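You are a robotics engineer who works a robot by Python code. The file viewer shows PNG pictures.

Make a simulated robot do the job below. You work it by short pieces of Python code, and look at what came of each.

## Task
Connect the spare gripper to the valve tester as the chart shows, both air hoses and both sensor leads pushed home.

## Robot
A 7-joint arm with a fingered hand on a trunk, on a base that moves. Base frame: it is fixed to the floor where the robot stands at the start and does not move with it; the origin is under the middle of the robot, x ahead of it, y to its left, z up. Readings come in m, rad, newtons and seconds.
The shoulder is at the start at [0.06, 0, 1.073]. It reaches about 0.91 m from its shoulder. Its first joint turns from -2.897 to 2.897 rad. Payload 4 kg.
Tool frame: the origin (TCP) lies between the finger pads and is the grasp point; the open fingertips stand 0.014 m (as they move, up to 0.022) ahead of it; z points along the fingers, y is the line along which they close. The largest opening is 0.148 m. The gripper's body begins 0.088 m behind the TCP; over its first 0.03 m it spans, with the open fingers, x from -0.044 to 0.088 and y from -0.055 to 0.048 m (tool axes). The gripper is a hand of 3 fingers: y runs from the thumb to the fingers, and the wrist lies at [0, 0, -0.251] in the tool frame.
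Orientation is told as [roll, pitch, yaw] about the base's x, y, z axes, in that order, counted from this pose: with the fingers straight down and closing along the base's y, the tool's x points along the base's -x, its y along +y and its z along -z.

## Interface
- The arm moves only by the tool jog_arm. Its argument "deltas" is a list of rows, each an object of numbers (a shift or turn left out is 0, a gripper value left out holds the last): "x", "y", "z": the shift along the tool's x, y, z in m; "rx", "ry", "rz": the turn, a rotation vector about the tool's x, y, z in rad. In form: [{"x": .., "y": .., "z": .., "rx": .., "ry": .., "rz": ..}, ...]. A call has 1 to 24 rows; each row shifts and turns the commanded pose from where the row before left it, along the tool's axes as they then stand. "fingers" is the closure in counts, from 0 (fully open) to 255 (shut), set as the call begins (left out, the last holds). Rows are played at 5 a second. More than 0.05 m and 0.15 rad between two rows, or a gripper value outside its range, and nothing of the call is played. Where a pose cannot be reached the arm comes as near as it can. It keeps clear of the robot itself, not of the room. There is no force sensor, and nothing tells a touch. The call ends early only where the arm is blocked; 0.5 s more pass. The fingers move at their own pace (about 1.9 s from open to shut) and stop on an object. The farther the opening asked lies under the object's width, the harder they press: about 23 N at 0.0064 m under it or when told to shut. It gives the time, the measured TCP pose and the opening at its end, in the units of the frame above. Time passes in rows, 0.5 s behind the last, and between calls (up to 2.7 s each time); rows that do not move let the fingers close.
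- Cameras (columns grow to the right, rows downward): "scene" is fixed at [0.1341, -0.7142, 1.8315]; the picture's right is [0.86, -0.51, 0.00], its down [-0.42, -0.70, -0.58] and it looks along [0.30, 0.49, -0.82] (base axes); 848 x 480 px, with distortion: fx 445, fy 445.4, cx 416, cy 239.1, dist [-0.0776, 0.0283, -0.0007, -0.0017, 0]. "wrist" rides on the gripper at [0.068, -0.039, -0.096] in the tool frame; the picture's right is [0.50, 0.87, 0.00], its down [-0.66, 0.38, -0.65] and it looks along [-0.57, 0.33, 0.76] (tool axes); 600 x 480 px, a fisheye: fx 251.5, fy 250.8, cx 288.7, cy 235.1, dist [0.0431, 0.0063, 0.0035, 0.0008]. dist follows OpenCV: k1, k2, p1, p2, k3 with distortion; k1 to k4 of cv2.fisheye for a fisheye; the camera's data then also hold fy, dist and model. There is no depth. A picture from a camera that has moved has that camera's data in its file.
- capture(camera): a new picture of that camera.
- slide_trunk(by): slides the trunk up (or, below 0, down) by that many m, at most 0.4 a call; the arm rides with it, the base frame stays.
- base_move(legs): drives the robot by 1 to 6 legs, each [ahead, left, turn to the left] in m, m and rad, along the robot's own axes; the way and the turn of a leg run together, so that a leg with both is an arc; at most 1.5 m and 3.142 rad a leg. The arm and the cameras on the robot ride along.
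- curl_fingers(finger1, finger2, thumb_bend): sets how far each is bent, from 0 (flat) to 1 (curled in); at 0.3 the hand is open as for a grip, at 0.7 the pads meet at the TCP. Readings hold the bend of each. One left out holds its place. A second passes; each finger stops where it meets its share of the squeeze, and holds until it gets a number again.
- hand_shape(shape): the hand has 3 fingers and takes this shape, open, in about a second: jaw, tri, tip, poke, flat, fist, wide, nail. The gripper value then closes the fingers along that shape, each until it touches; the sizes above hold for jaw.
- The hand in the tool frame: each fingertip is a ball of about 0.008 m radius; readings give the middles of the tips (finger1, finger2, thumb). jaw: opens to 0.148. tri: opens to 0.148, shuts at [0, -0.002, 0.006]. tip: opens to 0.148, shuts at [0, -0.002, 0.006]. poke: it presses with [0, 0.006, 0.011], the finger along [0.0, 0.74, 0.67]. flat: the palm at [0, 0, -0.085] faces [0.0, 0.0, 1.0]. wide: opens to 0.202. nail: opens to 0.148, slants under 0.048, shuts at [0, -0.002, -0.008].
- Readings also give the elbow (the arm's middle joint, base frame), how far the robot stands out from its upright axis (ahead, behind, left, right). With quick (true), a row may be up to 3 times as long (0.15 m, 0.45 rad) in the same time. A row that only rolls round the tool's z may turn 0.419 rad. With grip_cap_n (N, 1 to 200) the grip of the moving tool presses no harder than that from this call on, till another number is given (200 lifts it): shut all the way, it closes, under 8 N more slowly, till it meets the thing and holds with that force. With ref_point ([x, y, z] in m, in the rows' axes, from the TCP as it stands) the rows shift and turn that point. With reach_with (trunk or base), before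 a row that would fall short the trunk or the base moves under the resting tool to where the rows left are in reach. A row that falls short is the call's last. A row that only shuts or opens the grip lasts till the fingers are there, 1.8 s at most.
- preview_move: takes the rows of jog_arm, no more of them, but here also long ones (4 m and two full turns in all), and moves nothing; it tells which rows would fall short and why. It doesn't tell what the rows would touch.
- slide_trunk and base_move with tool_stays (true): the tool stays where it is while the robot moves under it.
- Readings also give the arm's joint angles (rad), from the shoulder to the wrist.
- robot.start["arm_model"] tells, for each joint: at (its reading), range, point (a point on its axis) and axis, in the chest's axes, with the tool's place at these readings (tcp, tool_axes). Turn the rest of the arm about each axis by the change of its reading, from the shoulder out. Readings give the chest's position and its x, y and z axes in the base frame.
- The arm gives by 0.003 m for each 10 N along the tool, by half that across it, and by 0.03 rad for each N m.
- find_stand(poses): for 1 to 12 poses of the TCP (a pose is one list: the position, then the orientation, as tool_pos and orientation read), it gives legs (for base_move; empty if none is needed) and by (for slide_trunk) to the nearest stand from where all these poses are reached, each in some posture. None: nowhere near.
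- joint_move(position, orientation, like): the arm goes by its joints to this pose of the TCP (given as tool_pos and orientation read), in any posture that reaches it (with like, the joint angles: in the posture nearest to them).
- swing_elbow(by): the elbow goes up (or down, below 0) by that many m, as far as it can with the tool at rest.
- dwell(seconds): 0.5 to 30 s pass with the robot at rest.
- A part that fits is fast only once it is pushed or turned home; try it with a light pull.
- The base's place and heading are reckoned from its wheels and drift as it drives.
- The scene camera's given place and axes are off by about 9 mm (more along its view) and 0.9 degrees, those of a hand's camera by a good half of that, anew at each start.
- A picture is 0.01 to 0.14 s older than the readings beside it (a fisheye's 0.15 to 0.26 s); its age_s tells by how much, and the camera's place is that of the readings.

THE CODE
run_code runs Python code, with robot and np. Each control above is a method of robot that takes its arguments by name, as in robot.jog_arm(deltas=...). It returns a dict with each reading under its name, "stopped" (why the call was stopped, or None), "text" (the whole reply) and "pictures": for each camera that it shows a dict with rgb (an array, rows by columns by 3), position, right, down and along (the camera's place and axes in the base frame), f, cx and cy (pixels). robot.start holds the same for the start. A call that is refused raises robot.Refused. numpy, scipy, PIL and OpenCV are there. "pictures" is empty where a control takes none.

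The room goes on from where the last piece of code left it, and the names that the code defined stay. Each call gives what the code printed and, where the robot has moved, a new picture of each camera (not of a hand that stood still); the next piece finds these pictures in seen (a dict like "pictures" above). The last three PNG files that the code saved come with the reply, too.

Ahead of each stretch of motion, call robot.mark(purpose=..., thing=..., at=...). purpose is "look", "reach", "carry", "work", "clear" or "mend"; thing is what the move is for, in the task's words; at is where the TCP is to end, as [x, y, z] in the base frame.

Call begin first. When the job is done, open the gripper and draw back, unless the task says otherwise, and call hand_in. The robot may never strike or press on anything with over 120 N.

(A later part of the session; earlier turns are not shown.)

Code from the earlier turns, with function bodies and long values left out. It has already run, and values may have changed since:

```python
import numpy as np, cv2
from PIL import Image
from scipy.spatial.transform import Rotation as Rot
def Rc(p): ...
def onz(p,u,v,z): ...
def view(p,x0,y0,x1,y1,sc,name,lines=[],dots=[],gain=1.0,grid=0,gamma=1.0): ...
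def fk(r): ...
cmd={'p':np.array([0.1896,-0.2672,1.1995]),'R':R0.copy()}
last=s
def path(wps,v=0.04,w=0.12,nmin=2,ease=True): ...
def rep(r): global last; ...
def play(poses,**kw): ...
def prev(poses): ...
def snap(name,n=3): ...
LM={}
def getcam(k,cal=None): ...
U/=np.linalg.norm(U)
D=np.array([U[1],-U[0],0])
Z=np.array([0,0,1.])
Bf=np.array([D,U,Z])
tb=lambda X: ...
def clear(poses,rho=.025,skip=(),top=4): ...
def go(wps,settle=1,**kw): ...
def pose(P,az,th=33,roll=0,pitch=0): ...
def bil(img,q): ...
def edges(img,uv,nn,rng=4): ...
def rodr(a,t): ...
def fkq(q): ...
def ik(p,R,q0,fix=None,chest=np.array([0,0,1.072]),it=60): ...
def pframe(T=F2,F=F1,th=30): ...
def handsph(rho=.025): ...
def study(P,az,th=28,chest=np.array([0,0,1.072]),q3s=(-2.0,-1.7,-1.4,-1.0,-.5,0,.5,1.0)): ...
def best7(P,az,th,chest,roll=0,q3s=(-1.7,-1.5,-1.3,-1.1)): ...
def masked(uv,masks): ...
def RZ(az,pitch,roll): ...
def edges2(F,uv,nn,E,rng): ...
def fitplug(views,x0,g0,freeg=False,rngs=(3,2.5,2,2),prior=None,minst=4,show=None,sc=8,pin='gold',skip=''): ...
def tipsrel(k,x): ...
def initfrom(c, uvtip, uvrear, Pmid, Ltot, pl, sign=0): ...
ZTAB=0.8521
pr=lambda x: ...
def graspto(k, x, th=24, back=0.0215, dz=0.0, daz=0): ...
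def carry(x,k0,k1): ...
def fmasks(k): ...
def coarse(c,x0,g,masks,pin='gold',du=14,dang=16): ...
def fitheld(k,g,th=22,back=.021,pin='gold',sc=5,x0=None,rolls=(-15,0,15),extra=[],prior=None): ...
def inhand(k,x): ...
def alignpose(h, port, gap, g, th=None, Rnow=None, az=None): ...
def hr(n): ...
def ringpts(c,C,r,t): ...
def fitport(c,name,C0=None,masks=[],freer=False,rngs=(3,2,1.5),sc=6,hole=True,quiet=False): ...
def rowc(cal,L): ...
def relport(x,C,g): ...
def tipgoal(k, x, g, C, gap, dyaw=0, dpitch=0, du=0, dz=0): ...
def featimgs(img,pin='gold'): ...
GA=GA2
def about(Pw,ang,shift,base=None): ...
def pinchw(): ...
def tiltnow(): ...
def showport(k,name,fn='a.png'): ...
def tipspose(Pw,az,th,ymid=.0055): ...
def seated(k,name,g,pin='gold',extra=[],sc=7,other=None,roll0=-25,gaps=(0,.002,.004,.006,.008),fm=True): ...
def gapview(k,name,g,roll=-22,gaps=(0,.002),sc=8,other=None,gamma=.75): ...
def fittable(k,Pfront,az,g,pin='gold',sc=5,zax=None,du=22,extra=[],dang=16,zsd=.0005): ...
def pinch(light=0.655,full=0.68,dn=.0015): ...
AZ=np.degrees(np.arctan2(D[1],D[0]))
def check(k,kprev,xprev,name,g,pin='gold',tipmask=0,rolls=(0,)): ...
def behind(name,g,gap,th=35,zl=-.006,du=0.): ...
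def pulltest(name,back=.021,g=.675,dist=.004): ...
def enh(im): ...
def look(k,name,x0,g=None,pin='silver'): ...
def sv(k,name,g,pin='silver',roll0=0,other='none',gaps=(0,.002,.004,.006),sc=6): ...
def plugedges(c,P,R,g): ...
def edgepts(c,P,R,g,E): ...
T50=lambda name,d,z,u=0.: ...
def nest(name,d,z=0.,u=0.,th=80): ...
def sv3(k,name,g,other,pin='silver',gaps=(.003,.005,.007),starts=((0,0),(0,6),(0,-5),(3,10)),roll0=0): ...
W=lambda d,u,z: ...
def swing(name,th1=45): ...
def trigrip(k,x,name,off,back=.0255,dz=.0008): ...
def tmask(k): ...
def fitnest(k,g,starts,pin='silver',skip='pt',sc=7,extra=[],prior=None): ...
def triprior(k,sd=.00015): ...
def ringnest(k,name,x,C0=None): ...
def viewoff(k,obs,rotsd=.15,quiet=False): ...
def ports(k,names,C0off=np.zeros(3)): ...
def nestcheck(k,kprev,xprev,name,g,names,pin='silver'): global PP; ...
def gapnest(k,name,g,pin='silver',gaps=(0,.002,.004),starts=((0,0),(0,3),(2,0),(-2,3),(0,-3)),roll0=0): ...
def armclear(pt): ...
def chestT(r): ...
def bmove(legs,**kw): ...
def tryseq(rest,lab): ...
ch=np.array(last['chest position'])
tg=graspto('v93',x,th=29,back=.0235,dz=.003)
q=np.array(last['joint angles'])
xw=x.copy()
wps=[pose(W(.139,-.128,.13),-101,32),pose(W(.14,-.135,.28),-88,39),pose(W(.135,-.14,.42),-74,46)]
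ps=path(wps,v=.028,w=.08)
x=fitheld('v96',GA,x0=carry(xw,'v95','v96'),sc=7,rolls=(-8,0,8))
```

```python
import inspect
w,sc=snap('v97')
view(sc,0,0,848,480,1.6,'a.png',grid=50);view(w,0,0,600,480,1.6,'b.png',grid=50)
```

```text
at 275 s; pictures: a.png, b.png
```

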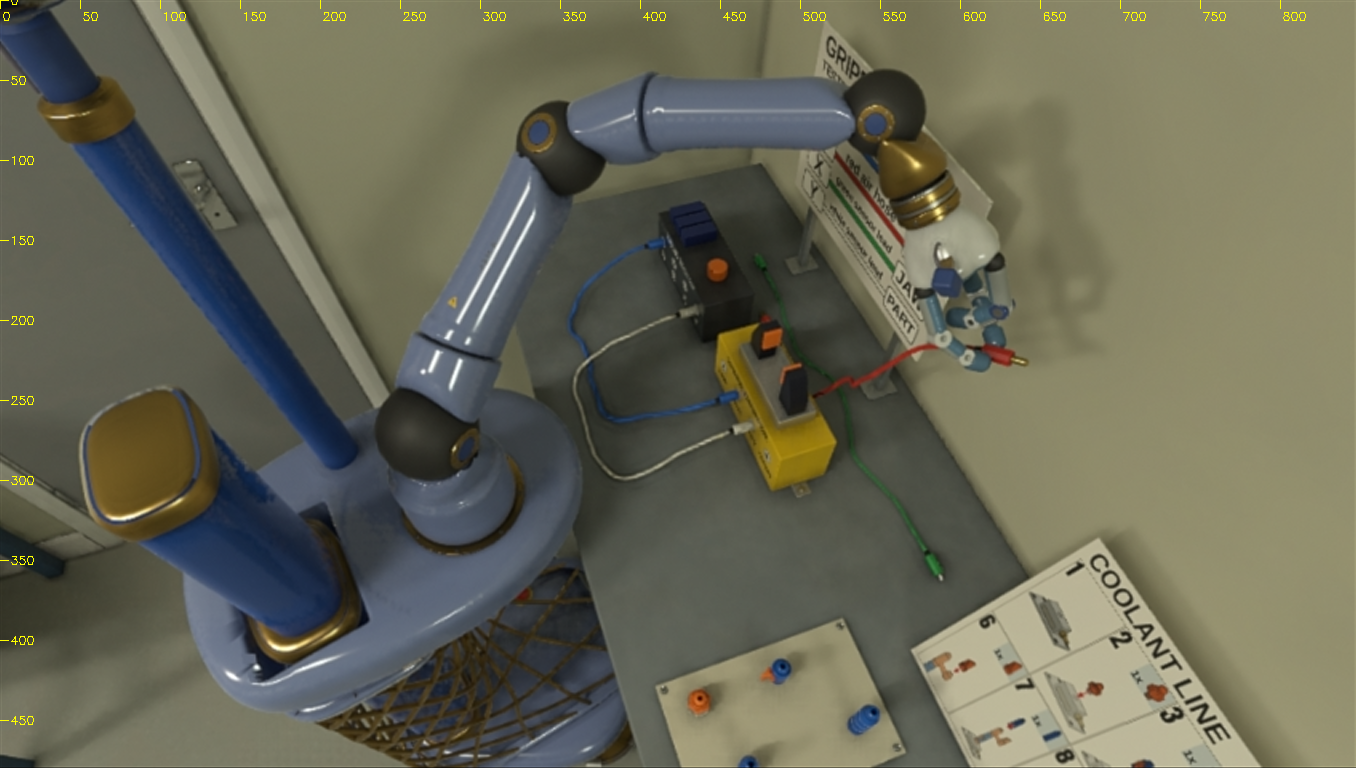

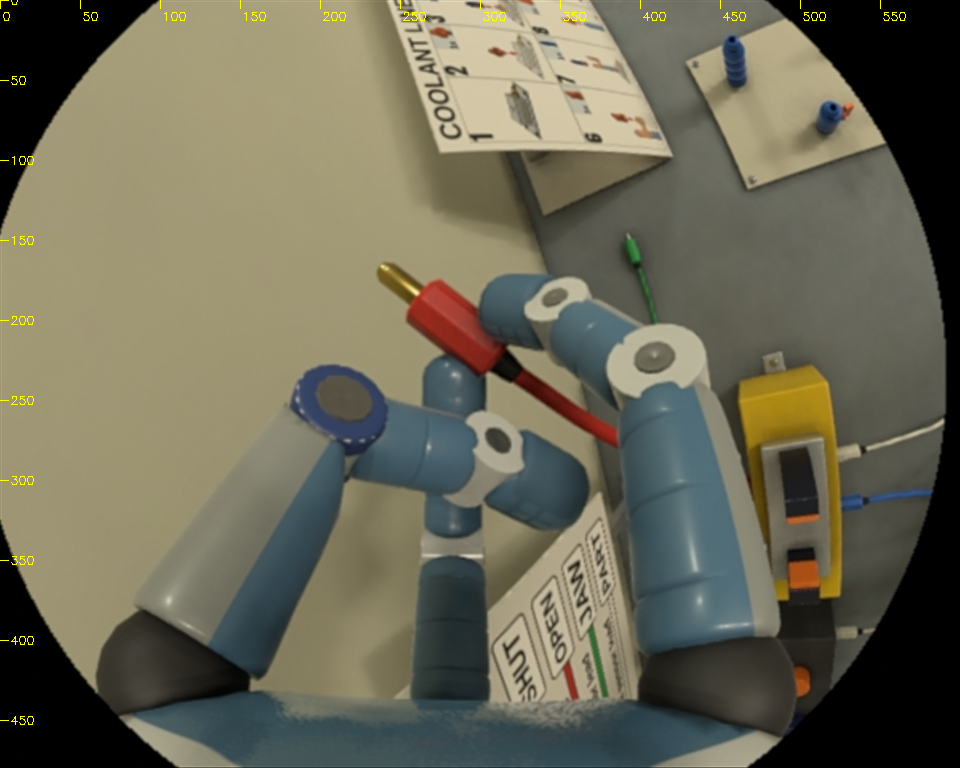

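```python
view(sc,430,140,680,340,5,'a.png',grid=25,gamma=.8)
print(x,xw)
```

```text
[  0.6503  -0.5464   1.2799 -75.1564  24.4308   5.9001] [   0.645    -0.5322    0.8899 -104.4469    3.1937    7.6207]
at 275 s; pictures: a.png
```

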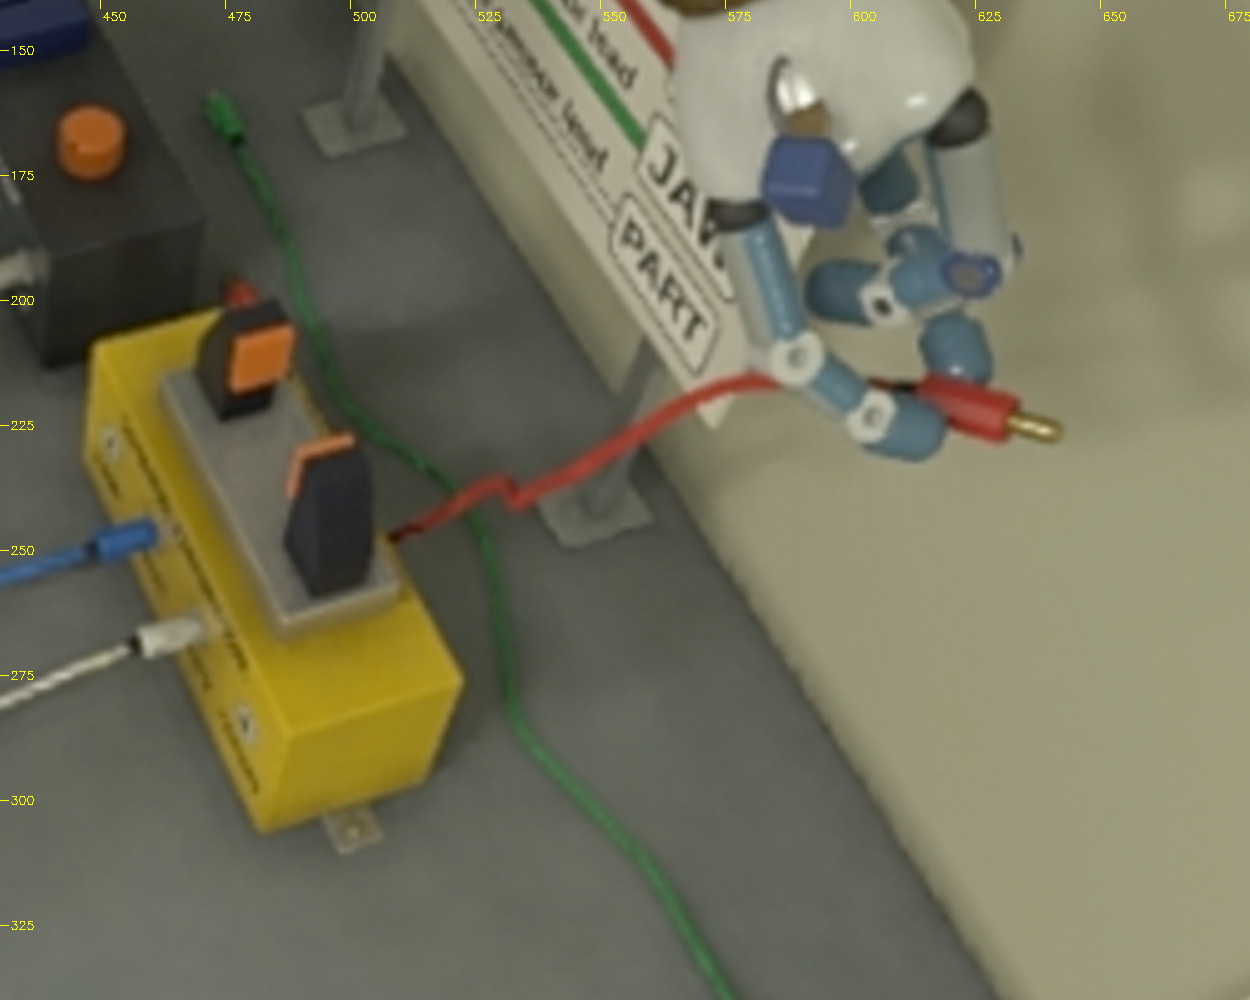

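```python
cs=getcam('v97.s');print('red L at',tb(onz(cs,478,198,ZTAB+.007)).round(3))
wps=[pose(W(.11,-.14,.58),-60,50),pose(W(.05,-.15,.68),-55,52)]
ps=path(wps,v=.03,w=.08);print(len(ps));prev(ps)
r=play(ps+[ps[-1]]*2)
w,sc=snap('v98');x98=fitheld('v98',GA,x0=carry(x,'v96','v98'),rolls=(0,));print(x98, carry(x,'v96','v98'))
Image.fromarray(fitplug.im).save('b.png');view(sc,380,0,760,340,3.2,'a.png',grid=25,gamma=.8)
```

```text
red L at [0.127 0.283 0.006]
12
every row is in reach
fingertips at the last pose, as now bent (base frame): [[0.548, -0.527, 1.532], [0.57, -0.511, 1.535], [0.532, -0.478, 1.545]]
t 278.2 stopped None pos [0.5603, -0.5164, 1.5437] meas-cmd mm [ 0.4 -0.2  0.3] fk-cmd [-0.1  0.2  2. ] rot err deg [ 0.19 -0.01  0.12]
  q [-0.384, 0.508, -1.799, 0.771, -2.47, -1.445, 0.054] bend [0.64, 0.67, 1.0] tips [[0.0147, 0.0082, 0.0067], [-0.0121, 0.0067, 0.006], [0.0001, 0.0287, -0.0379]] w 0.0377
fit [  0.5699  -0.5334   1.5457 -58.9312  35.6748   7.6048] sd [0.29 0.07 0.33 0.68 0.83 0.82] med res 0.38 n [64] score 7.25
v98 tips in plug frame mm [[-22.1, -14.2, 1.2], [-22.4, 12.5, 3.4]]
[  0.5699  -0.5334   1.5457 -58.9312  35.6748   7.6048] [  0.5714  -0.5341   1.5433 -56.2761  30.5544   6.0709]
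at 281 s; pictures: scene, wrist, b.png, a.png
```

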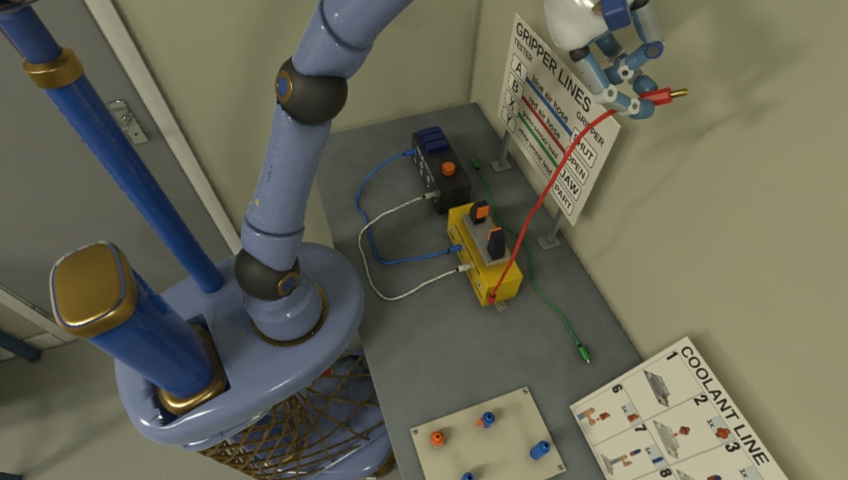

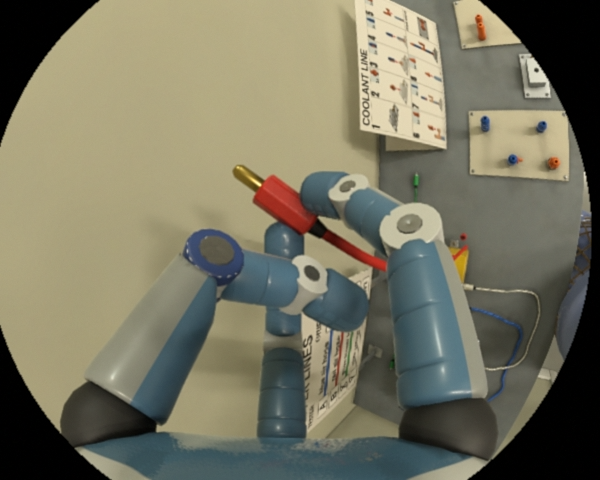

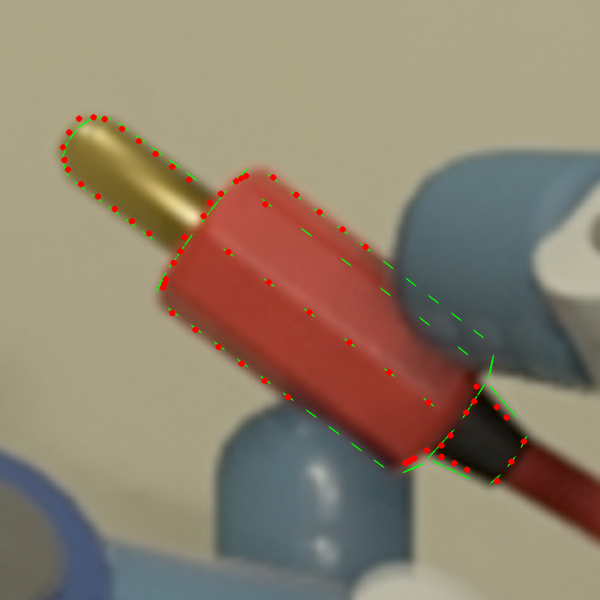

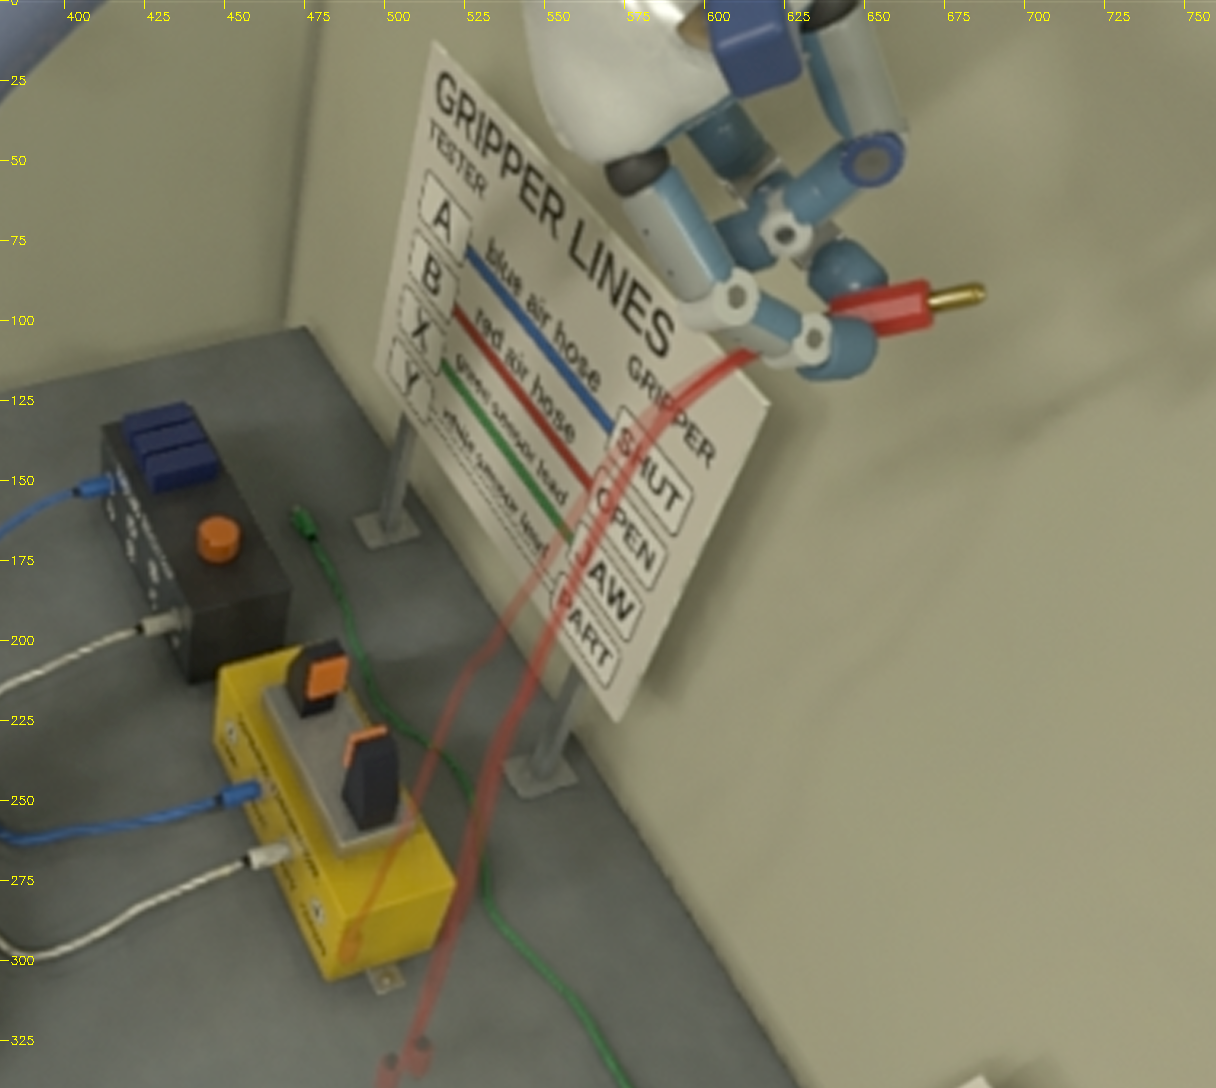

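```python
ims=[]
for i in range(4):
    p_=robot.capture(camera='scene')['pictures']['scene'];ims.append(view(p_,440,220,580,400,2.5,None,grid=25,gamma=.8))
Image.fromarray(np.hstack(ims)).save('a.png')
wps=[pose(W(-.07,-.19,.67),-50,52),pose(W(-.07,-.13,.58),-50,50),pose(W(-.07,-.03,.50),-48,47)]
ps=path(wps,v=.03,w=.08);print(len(ps));prev(ps)
```

```text
15
every row is in reach
fingertips at the last pose, as now bent (base frame): [[0.458, -0.384, 1.352], [0.478, -0.366, 1.355], [0.437, -0.339, 1.37]]
at 287 s; pictures: scene, wrist, a.png
```

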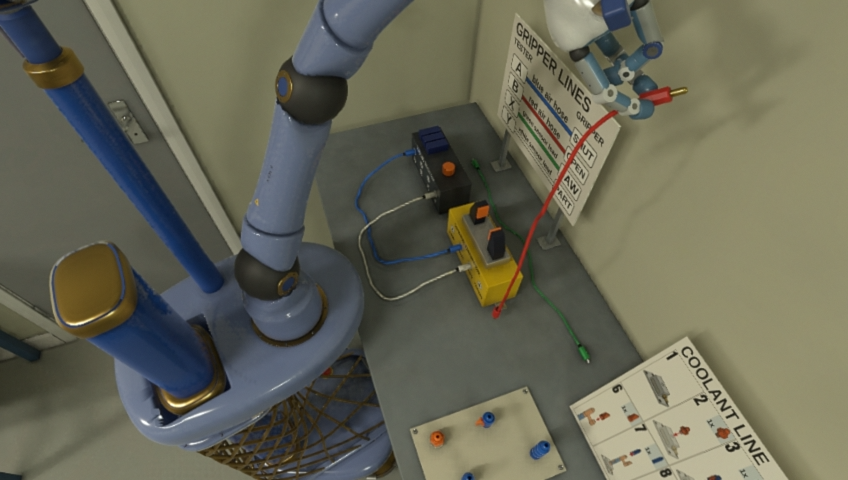

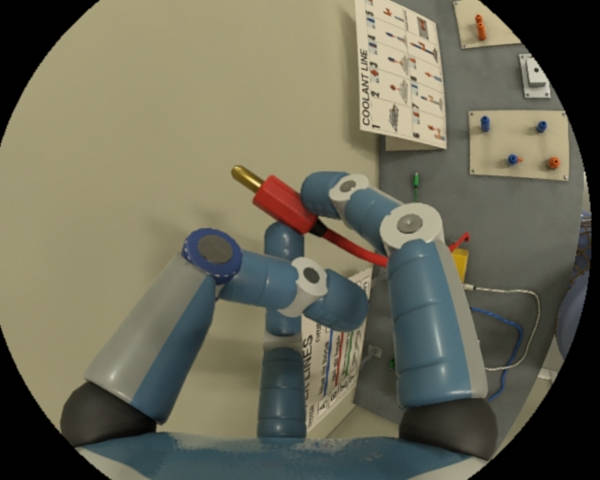

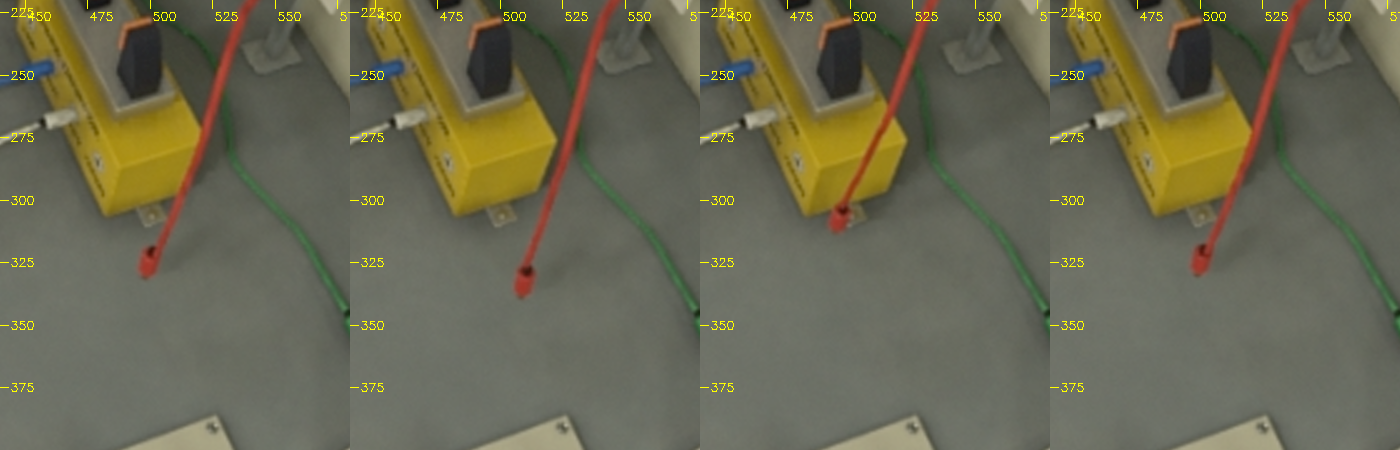

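```python
for z_ in(.02,.05,.08): print(z_,tb(onz(cs,500,322,ZTAB+z_)).round(3))
r=play(ps+[ps[-1]]*2)
w,sc=snap('v99');x99=fitheld('v99',GA,x0=carry(x98,'v98','v99'),rolls=(0,));print(x99, carry(x98,'v98','v99'))
Image.fromarray(fitplug.im).save('b.png');view(sc,300,100,640,440,3.2,'a.png',grid=25,gamma=.8)
```

```text
0.02 [ 0.019 -0.09   0.019]
0.05 [ 0.009 -0.101  0.049]
0.08 [-0.001 -0.112  0.079]
t 294.3 stopped None pos [0.4703, -0.3742, 1.3632] meas-cmd mm [ 0.3 -0.8 -0.1] fk-cmd [ 0.8 -1.4  0.1] rot err deg [-0.08 -0.15  0.06]
  q [-1.297, 0.974, -2.517, 1.93, -2.304, -1.239, -0.337] bend [0.64, 0.67, 1.0] tips [[0.0147, 0.0082, 0.0067], [-0.0121, 0.0067, 0.006], [0.0001, 0.0287, -0.0379]] w 0.0376
fit [  0.4805  -0.3893   1.366  -51.0131  36.3119   6.0095] sd [0.25 0.05 0.25 0.42 0.42 0.87] med res 0.23 n [73] score 8.57
v99 tips in plug frame mm [[-22.4, -13.0, 0.1], [-22.2, 13.8, 1.9]]
[  0.4805  -0.3893   1.366  -51.0131  36.3119   6.0095] [  0.4824  -0.3901   1.363  -51.7646  30.7984   7.1396]
at 294 s; pictures: scene, wrist, b.png, a.png
```

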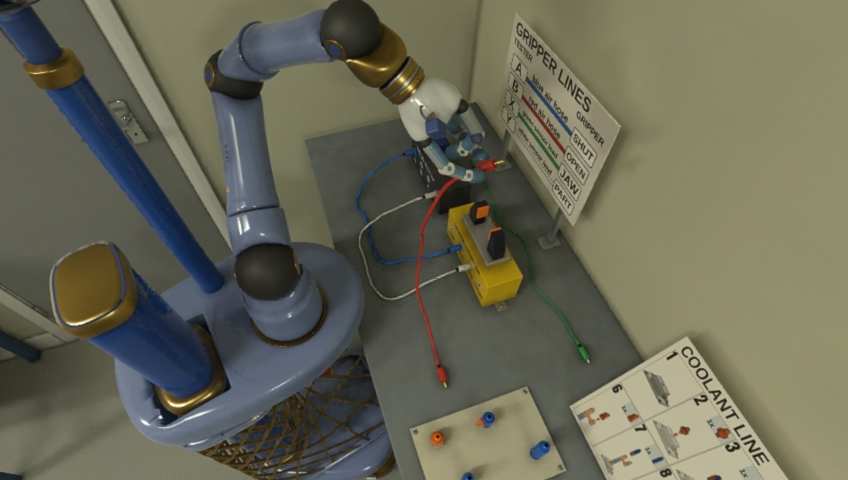

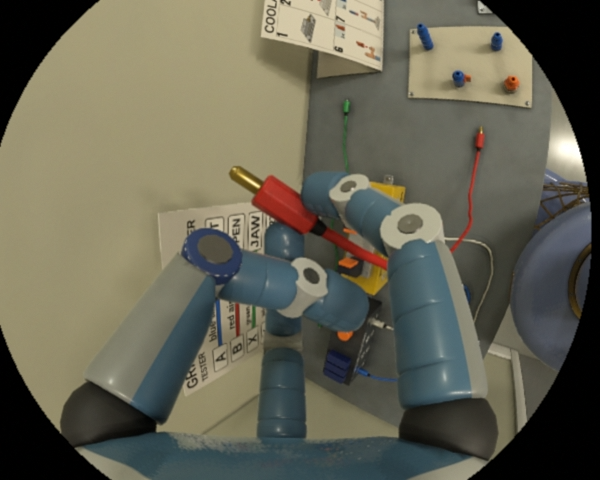

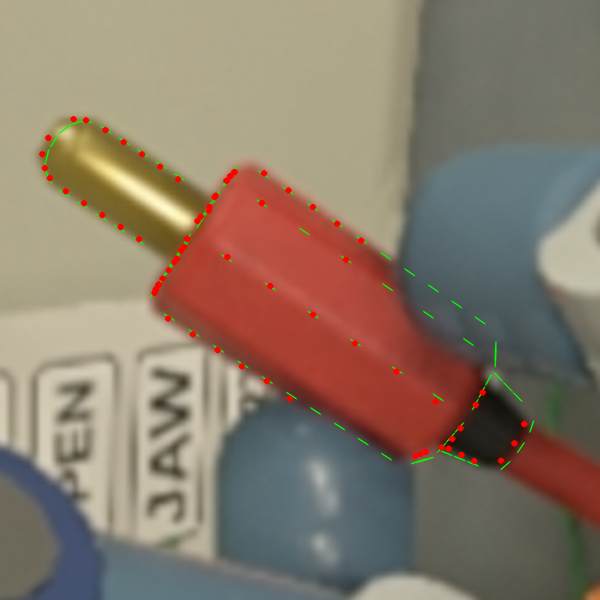

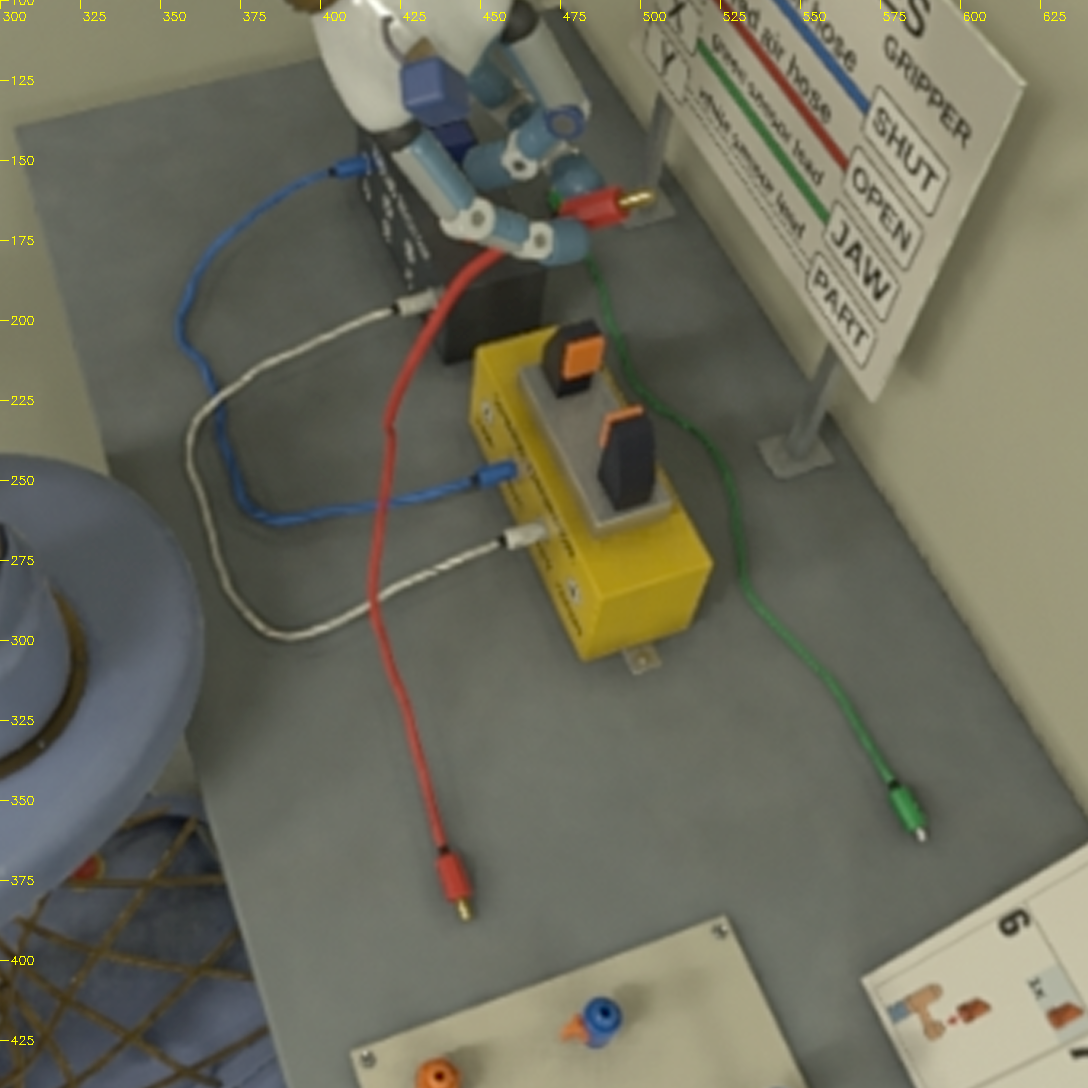

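```python
cs=getcam('v99.s');Rx=RZ(*x99[3:]);ims=[]
for xx in (x99,carry(x,'v96','v99')):
    Rx=RZ(*xx[3:]);E=plugedges(cs,xx[:3],Rx,GA);uv,nn=edgepts(cs,xx[:3],Rx,GA,E)
    ims.append(view(cs,455,140,515,190,10,None,[(np.array([a-.4*np.array([b[1],-b[0]]),a+.4*np.array([b[1],-b[0]])]),(0,255,0)) for a,b in zip(uv,nn)]))
Image.fromarray(np.hstack(ims)).save('a.png')
h=inhand('v99',x99);print(h)
for th in(11,14,18,22):
    for gp in(.01,-.010):
        tg=tipspose(LM['B']-(gp+GA[2]+.0222)*D,AZ,th,ymid=.0075);print(th,gp,end=' ');clear([tg])
```

```text
(array([ 0.0027, -0.0142,  0.0114]), array([ 0.0426, -0.9817,  0.1857]))
11 0.01 clear [('tester', (0.0167, 'th0', 0)), ('plugA', (0.0181, 'f22', 0)), ('valves', (0.0255, 'th0', 0)), ('table', (0.0455, 'f22', 0))]
11 -0.01 clear [('tester', (0.0016, 'th0', 0)), ('valves', (0.0055, 'th0', 0)), ('plugA', (0.006, 'f21', 0)), ('button', (0.0388, 'cam', 0))]
14 0.01 clear [('plugA', (0.0185, 'f22', 0)), ('tester', (0.0198, 'th0', 0)), ('valves', (0.0291, 'th0', 0)), ('table', (0.0452, 'f22', 0))]
14 -0.01 clear [('tester', (0.004, 'th0', 0)), ('plugA', (0.0058, 'f21', 0)), ('valves', (0.0091, 'th0', 0)), ('button', (0.043, 'cam', 0))]
18 0.01 clear [('plugA', (0.0191, 'f22', 0)), ('tester', (0.0239, 'th0', 0)), ('valves', (0.0337, 'th0', 0)), ('table', (0.0449, 'f22', 0))]
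18 -0.01 clear [('plugA', (0.0057, 'f21', 0)), ('tester', (0.0074, 'th0', 0)), ('valves', (0.0137, 'th0', 0)), ('table', (0.0449, 'f22', 0))]
22 0.01 clear [('plugA', (0.0195, 'f22', 0)), ('tester', (0.028, 'th0', 0)), ('valves', (0.0378, 'th0', 0)), ('table', (0.0446, 'f22', 0))]
22 -0.01 clear [('plugA', (0.0057, 'f21', 0)), ('tester', (0.0109, 'th0', 0)), ('valves', (0.0178, 'th0', 0)), ('table', (0.0446, 'f22', 0))]
at 294 s; pictures: a.png
```

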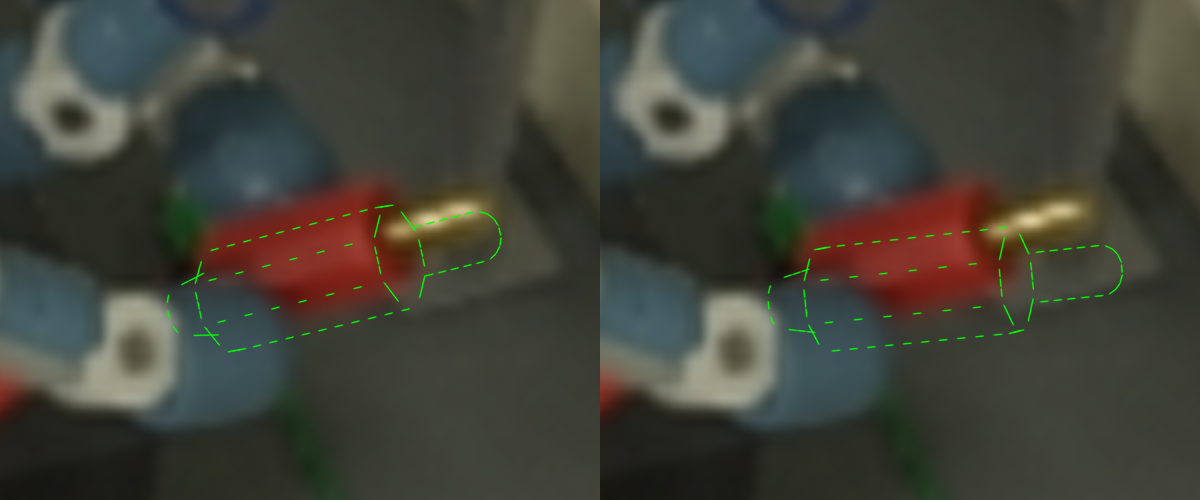

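```python
tg=alignpose(h,LM['B']+.002*Z,.03,GA,th=12)
print(tb(tg[0]).round(4),Rot.from_matrix(tg[1]@pose([0,0,0],AZ,12)[1].T).as_rotvec(degrees=True).round(1))
wps=[pose(W(-.07,.16,.36),-40,38),pose(W(-.075,.33,.18),-24,26),(tg[0]+.035*Z-.005*D-.012*U,tg[1]),tg]
ps=path(wps,v=.035,w=.09);print(len(ps));prev(ps);clear(ps)
```

```text
[-0.0619  0.418   0.0655] [0.3 1.3 2.4]
21
every row is in reach
fingertips at the last pose, as now bent (base frame): [[0.564, 0.05, 0.91], [0.571, 0.076, 0.913], [0.539, 0.069, 0.952]]
clear [('plugA', (0.0348, 'f22', 20)), ('tester', (0.0364, 'th0', 20)), ('valves', (0.0455, 'th0', 20)), ('table', (0.0488, 'f12', 20))]
at 294 s; pictures: scene, wrist
```

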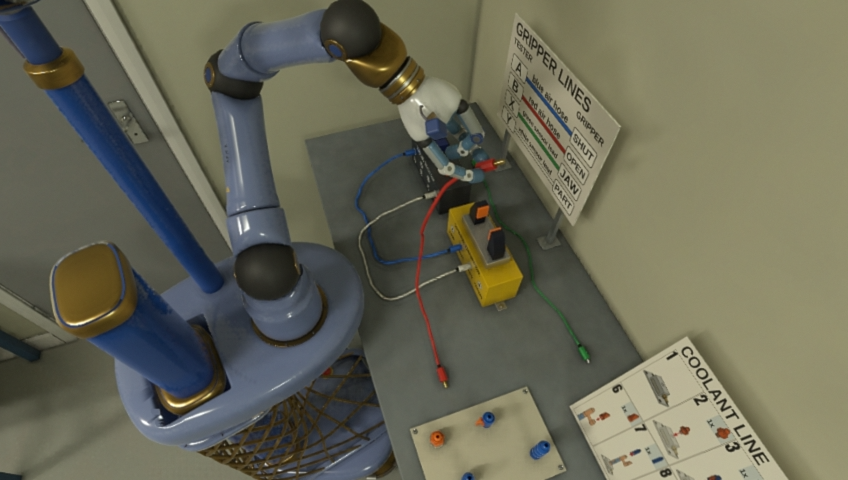

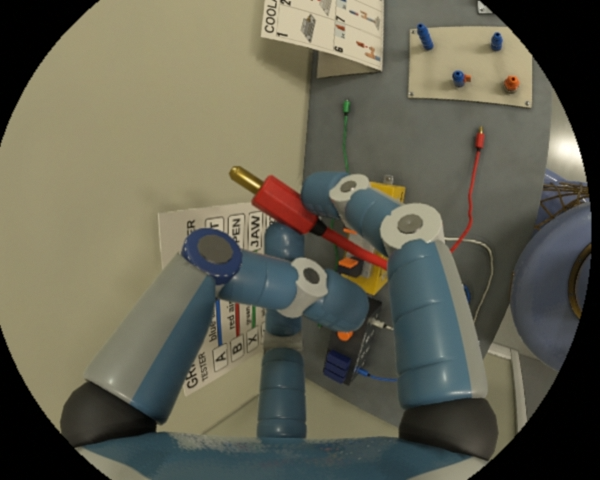

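```python
wps=[pose(W(-.07,.16,.36),-40,43),pose(W(-.075,.33,.18),-24,33),pose(W(-.068,.405,.095),-13,20),tg]
ps=path(wps,v=.035,w=.08);print(len(ps));pr=prev(ps);clear(ps)
if 'every row' in pr['text']:
    r=play(ps+[ps[-1]]*2)
    w,sc=snap('v100');x,C,C2=check('v100','v99',x99,'B',GA);print(x,carry(x99,'v99','v100'))
    view(sc,300,100,640,440,3.2,'b.png',grid=25,gamma=.8)
```

```text
22
every row is in reach
fingertips at the last pose, as now bent (base frame): [[0.565, 0.049, 0.91], [0.571, 0.076, 0.913], [0.539, 0.069, 0.952]]
clear [('plugA', (0.0348, 'f22', 21)), ('tester', (0.0364, 'th0', 21)), ('valves', (0.0455, 'th0', 21)), ('table', (0.0488, 'f12', 21))]
t 299.2 stopped None pos [0.574, 0.065, 0.9171] meas-cmd mm [-1.5  1.9 -1.1] fk-cmd [-1.5  2.5  0.6] rot err deg [-0.02  0.06  0.04]
  q [-1.473, 1.532, -1.576, 1.665, -1.607, -1.388, -0.014] bend [0.64, 0.67, 1.0] tips [[0.0147, 0.0082, 0.0067], [-0.0121, 0.0067, 0.006], [0.0001, 0.0287, -0.0379]] w 0.0375
fit [  0.5896   0.0605   0.9101 -11.121    0.5936   7.9692] sd [0.04 0.17 0.3  0.34 0.47 0.75] med res 0.21 n [71] score 8.59
v100 tips in plug frame mm [[-22.8, -13.0, 0.4], [-21.9, 13.9, 1.4]]
B px 181.79 129.98 C-LM (d,u,z) mm [-0.16 -0.64 -0.41] r [10.18  4.35] n [32, 32]
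B px 181.8 129.98 C-LM (d,u,z) mm [-0.1  -0.57 -0.54] r [10.2   4.25] n [32, 32]
ray-corrected: pin tip vs port (d,u,z) mm [-31.74   3.62   3.05] yaw off 1.6 pitch 0.6
size-depth:   pin tip vs port (d,u,z) mm [-31.8    3.56   3.18] yaw off 1.6 pitch 0.6
[  0.5896   0.0605   0.9101 -11.121    0.5936   7.9692] [  0.5894   0.06     0.9097 -12.5971  -0.1279   4.174 ]
at 299 s; pictures: scene, wrist, a.png, b.png
```

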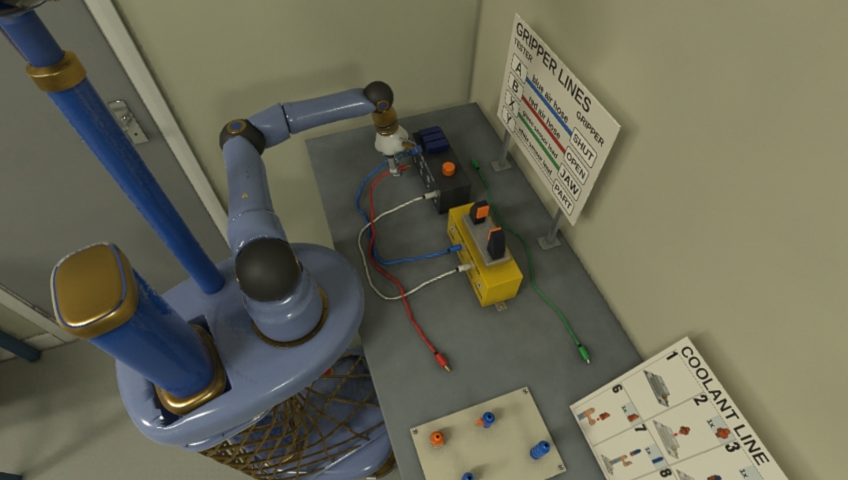

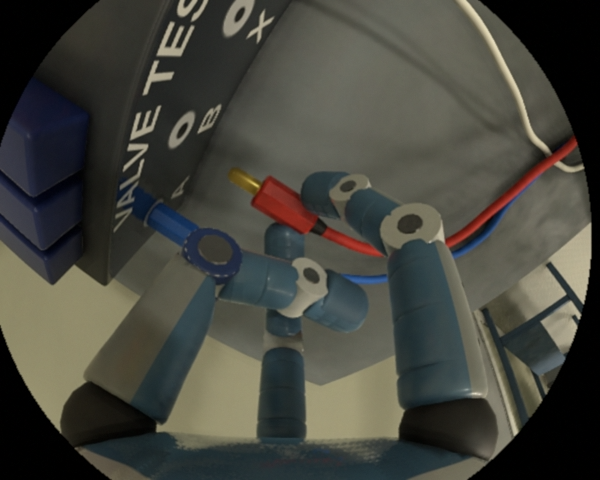

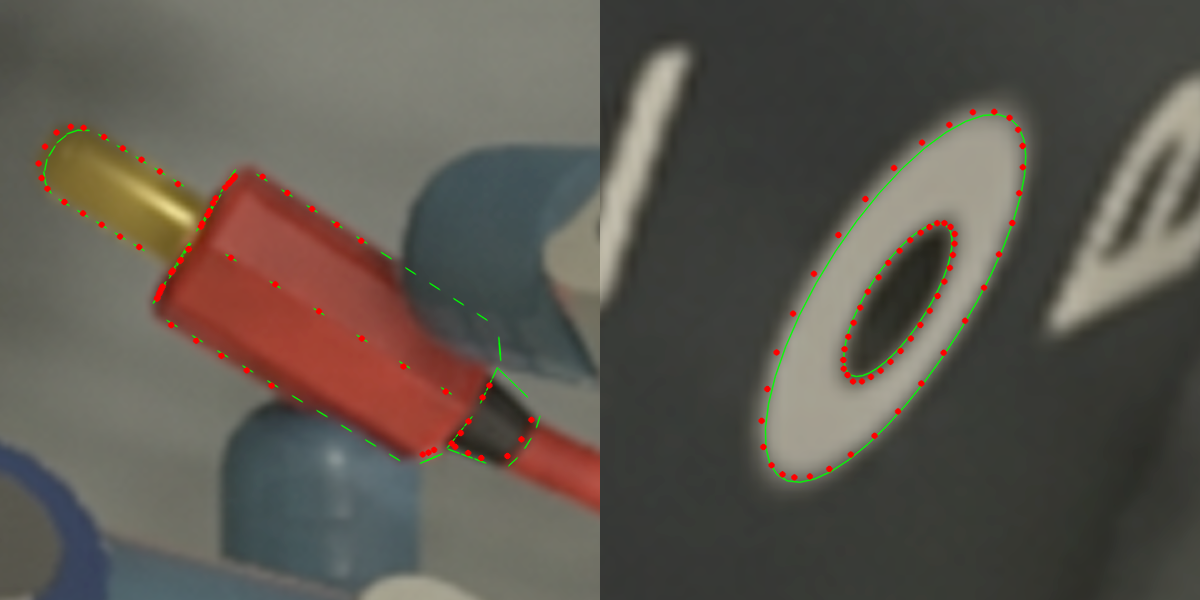

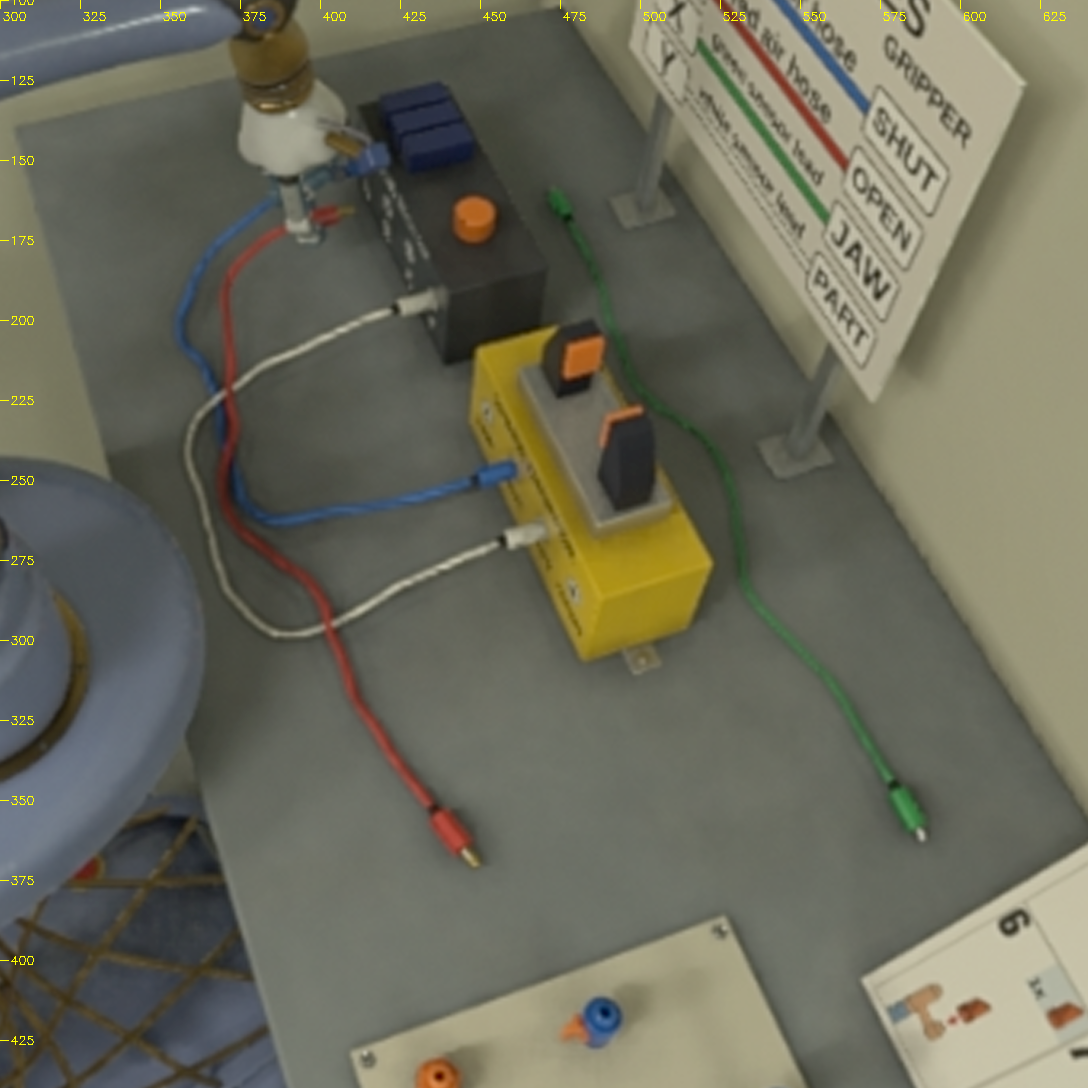

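```python
robot.mark(purpose='work',thing='red air hose plug into port B',at=list(map(float,LM['B']-.026*D)))
tg=tipgoal('v100',x,GA,C,.007,dyaw=-1.6,dpitch=0,du=.0008,dz=.0003)
r=go([tg],v=.008,w=.05,settle=2);x100=x
w,sc=snap('v101');x,C,C2=check('v101','v100',x100,'B',GA)
```

```text
t 300.8 stopped None pos [0.5981, 0.0567, 0.9179] meas-cmd mm [-1.1  1.   2.5] fk-cmd [-0.1  1.5  2.9] rot err deg [ 0.4  -0.2   0.27]
  q [-1.398, 1.527, -1.567, 1.599, -1.607, -1.379, 0.003] bend [0.64, 0.67, 1.0] tips [[0.0147, 0.0082, 0.0067], [-0.0121, 0.0067, 0.006], [0.0002, 0.0288, -0.0394]] w 0.0373
fit [  0.6143   0.0521   0.9098 -12.3565   0.6559   8.2808] sd [0.04 0.18 0.3  0.31 0.44 0.71] med res 0.18 n [70] score 8.92
v101 tips in plug frame mm [[-22.8, -13.1, 0.5], [-21.8, 13.7, 1.6]]
B px 220.44 162.21 C-LM (d,u,z) mm [ 1.11 -0.66 -0.15] r [10.35  4.42] n [31, 29]
B px 220.63 161.87 C-LM (d,u,z) mm [ 0.73 -1.85  1.57] r [10.2   4.25] n [31, 31]
ray-corrected: pin tip vs port (d,u,z) mm [-7.04  0.54  2.54] yaw off 0.4 pitch 0.7
size-depth:   pin tip vs port (d,u,z) mm [-6.67  1.73  0.82] yaw off 0.4 pitch 0.7
at 301 s; pictures: scene, wrist, a.png
```

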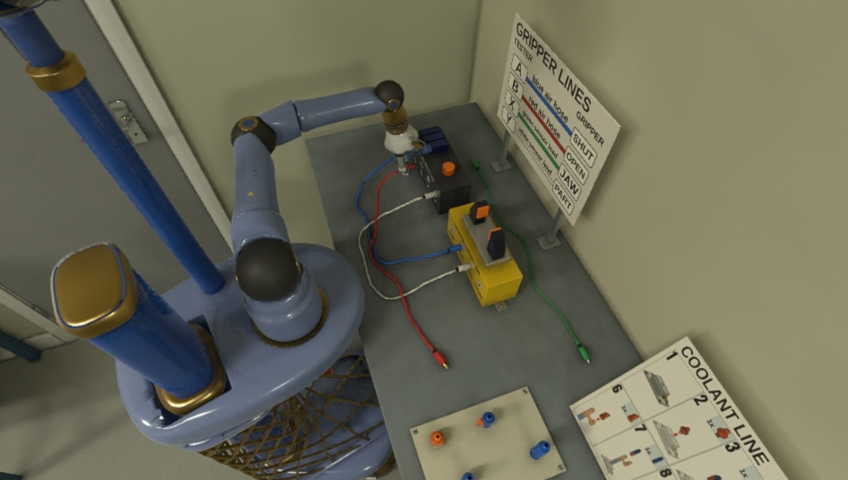

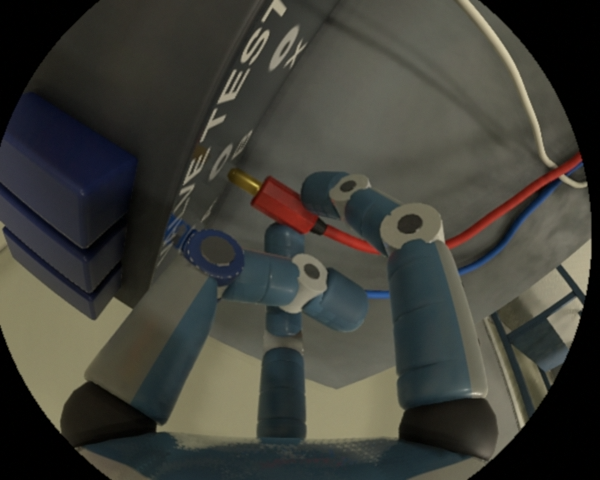

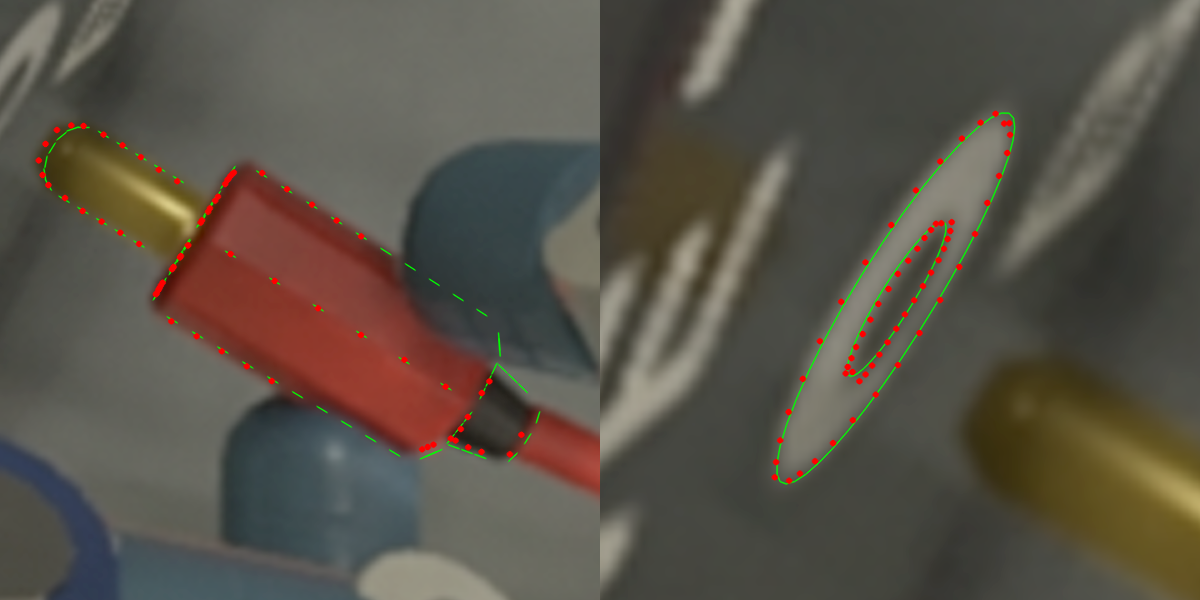

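```python
r=go([(cmd['p']+.0045*D-.0007*U-.0019*Z,None)],v=.003,settle=2);x101=x
w,sc=snap('v102');x,C,C2=check('v102','v101',x101,'B',GA,tipmask=0);relport(x,LM['B']+np.array(Bf.T@[.0007,-.00065,-.0003]),GA)
```

```text
t 301.8 stopped None pos [0.6014, 0.0534, 0.913] meas-cmd mm [-2.  -0.7 -0.5] fk-cmd [-1.7  0.7  1.2] rot err deg [ 0.25 -0.05  0.27]
  q [-1.388, 1.569, -1.58, 1.592, -1.567, -1.391, 0.002] bend [0.64, 0.67, 1.0] tips [[0.0147, 0.0082, 0.0067], [-0.0121, 0.0067, 0.006], [0.0002, 0.0288, -0.0394]] w 0.0378
fit [  0.6172   0.0497   0.9064 -10.6961   2.0193   6.8566] sd [0.05 0.19 0.32 0.37 0.53 0.8 ] med res 0.24 n [67] score 8.49
v102 tips in plug frame mm [[-23.2, -12.8, 0.6], [-21.4, 14.0, 1.6]]
B px 224.65 171.53 C-LM (d,u,z) mm [-0.01 -1.42 -0.87] r [10.51  4.35] n [27, 28]
B px 224.73 171.32 C-LM (d,u,z) mm [-0.37 -2.8   1.26] r [10.2   4.25] n [28, 28]
ray-corrected: pin tip vs port (d,u,z) mm [-2.56  0.05  0.21] yaw off 2.0 pitch 2.0
size-depth:   pin tip vs port (d,u,z) mm [-2.19  1.44 -1.91] yaw off 2.0 pitch 2.0
pin tip vs port (d,u,z) mm [-3.27 -0.71 -0.35] yaw off 2.0 pitch 2.0
at 305 s; pictures: scene, wrist, a.png
```

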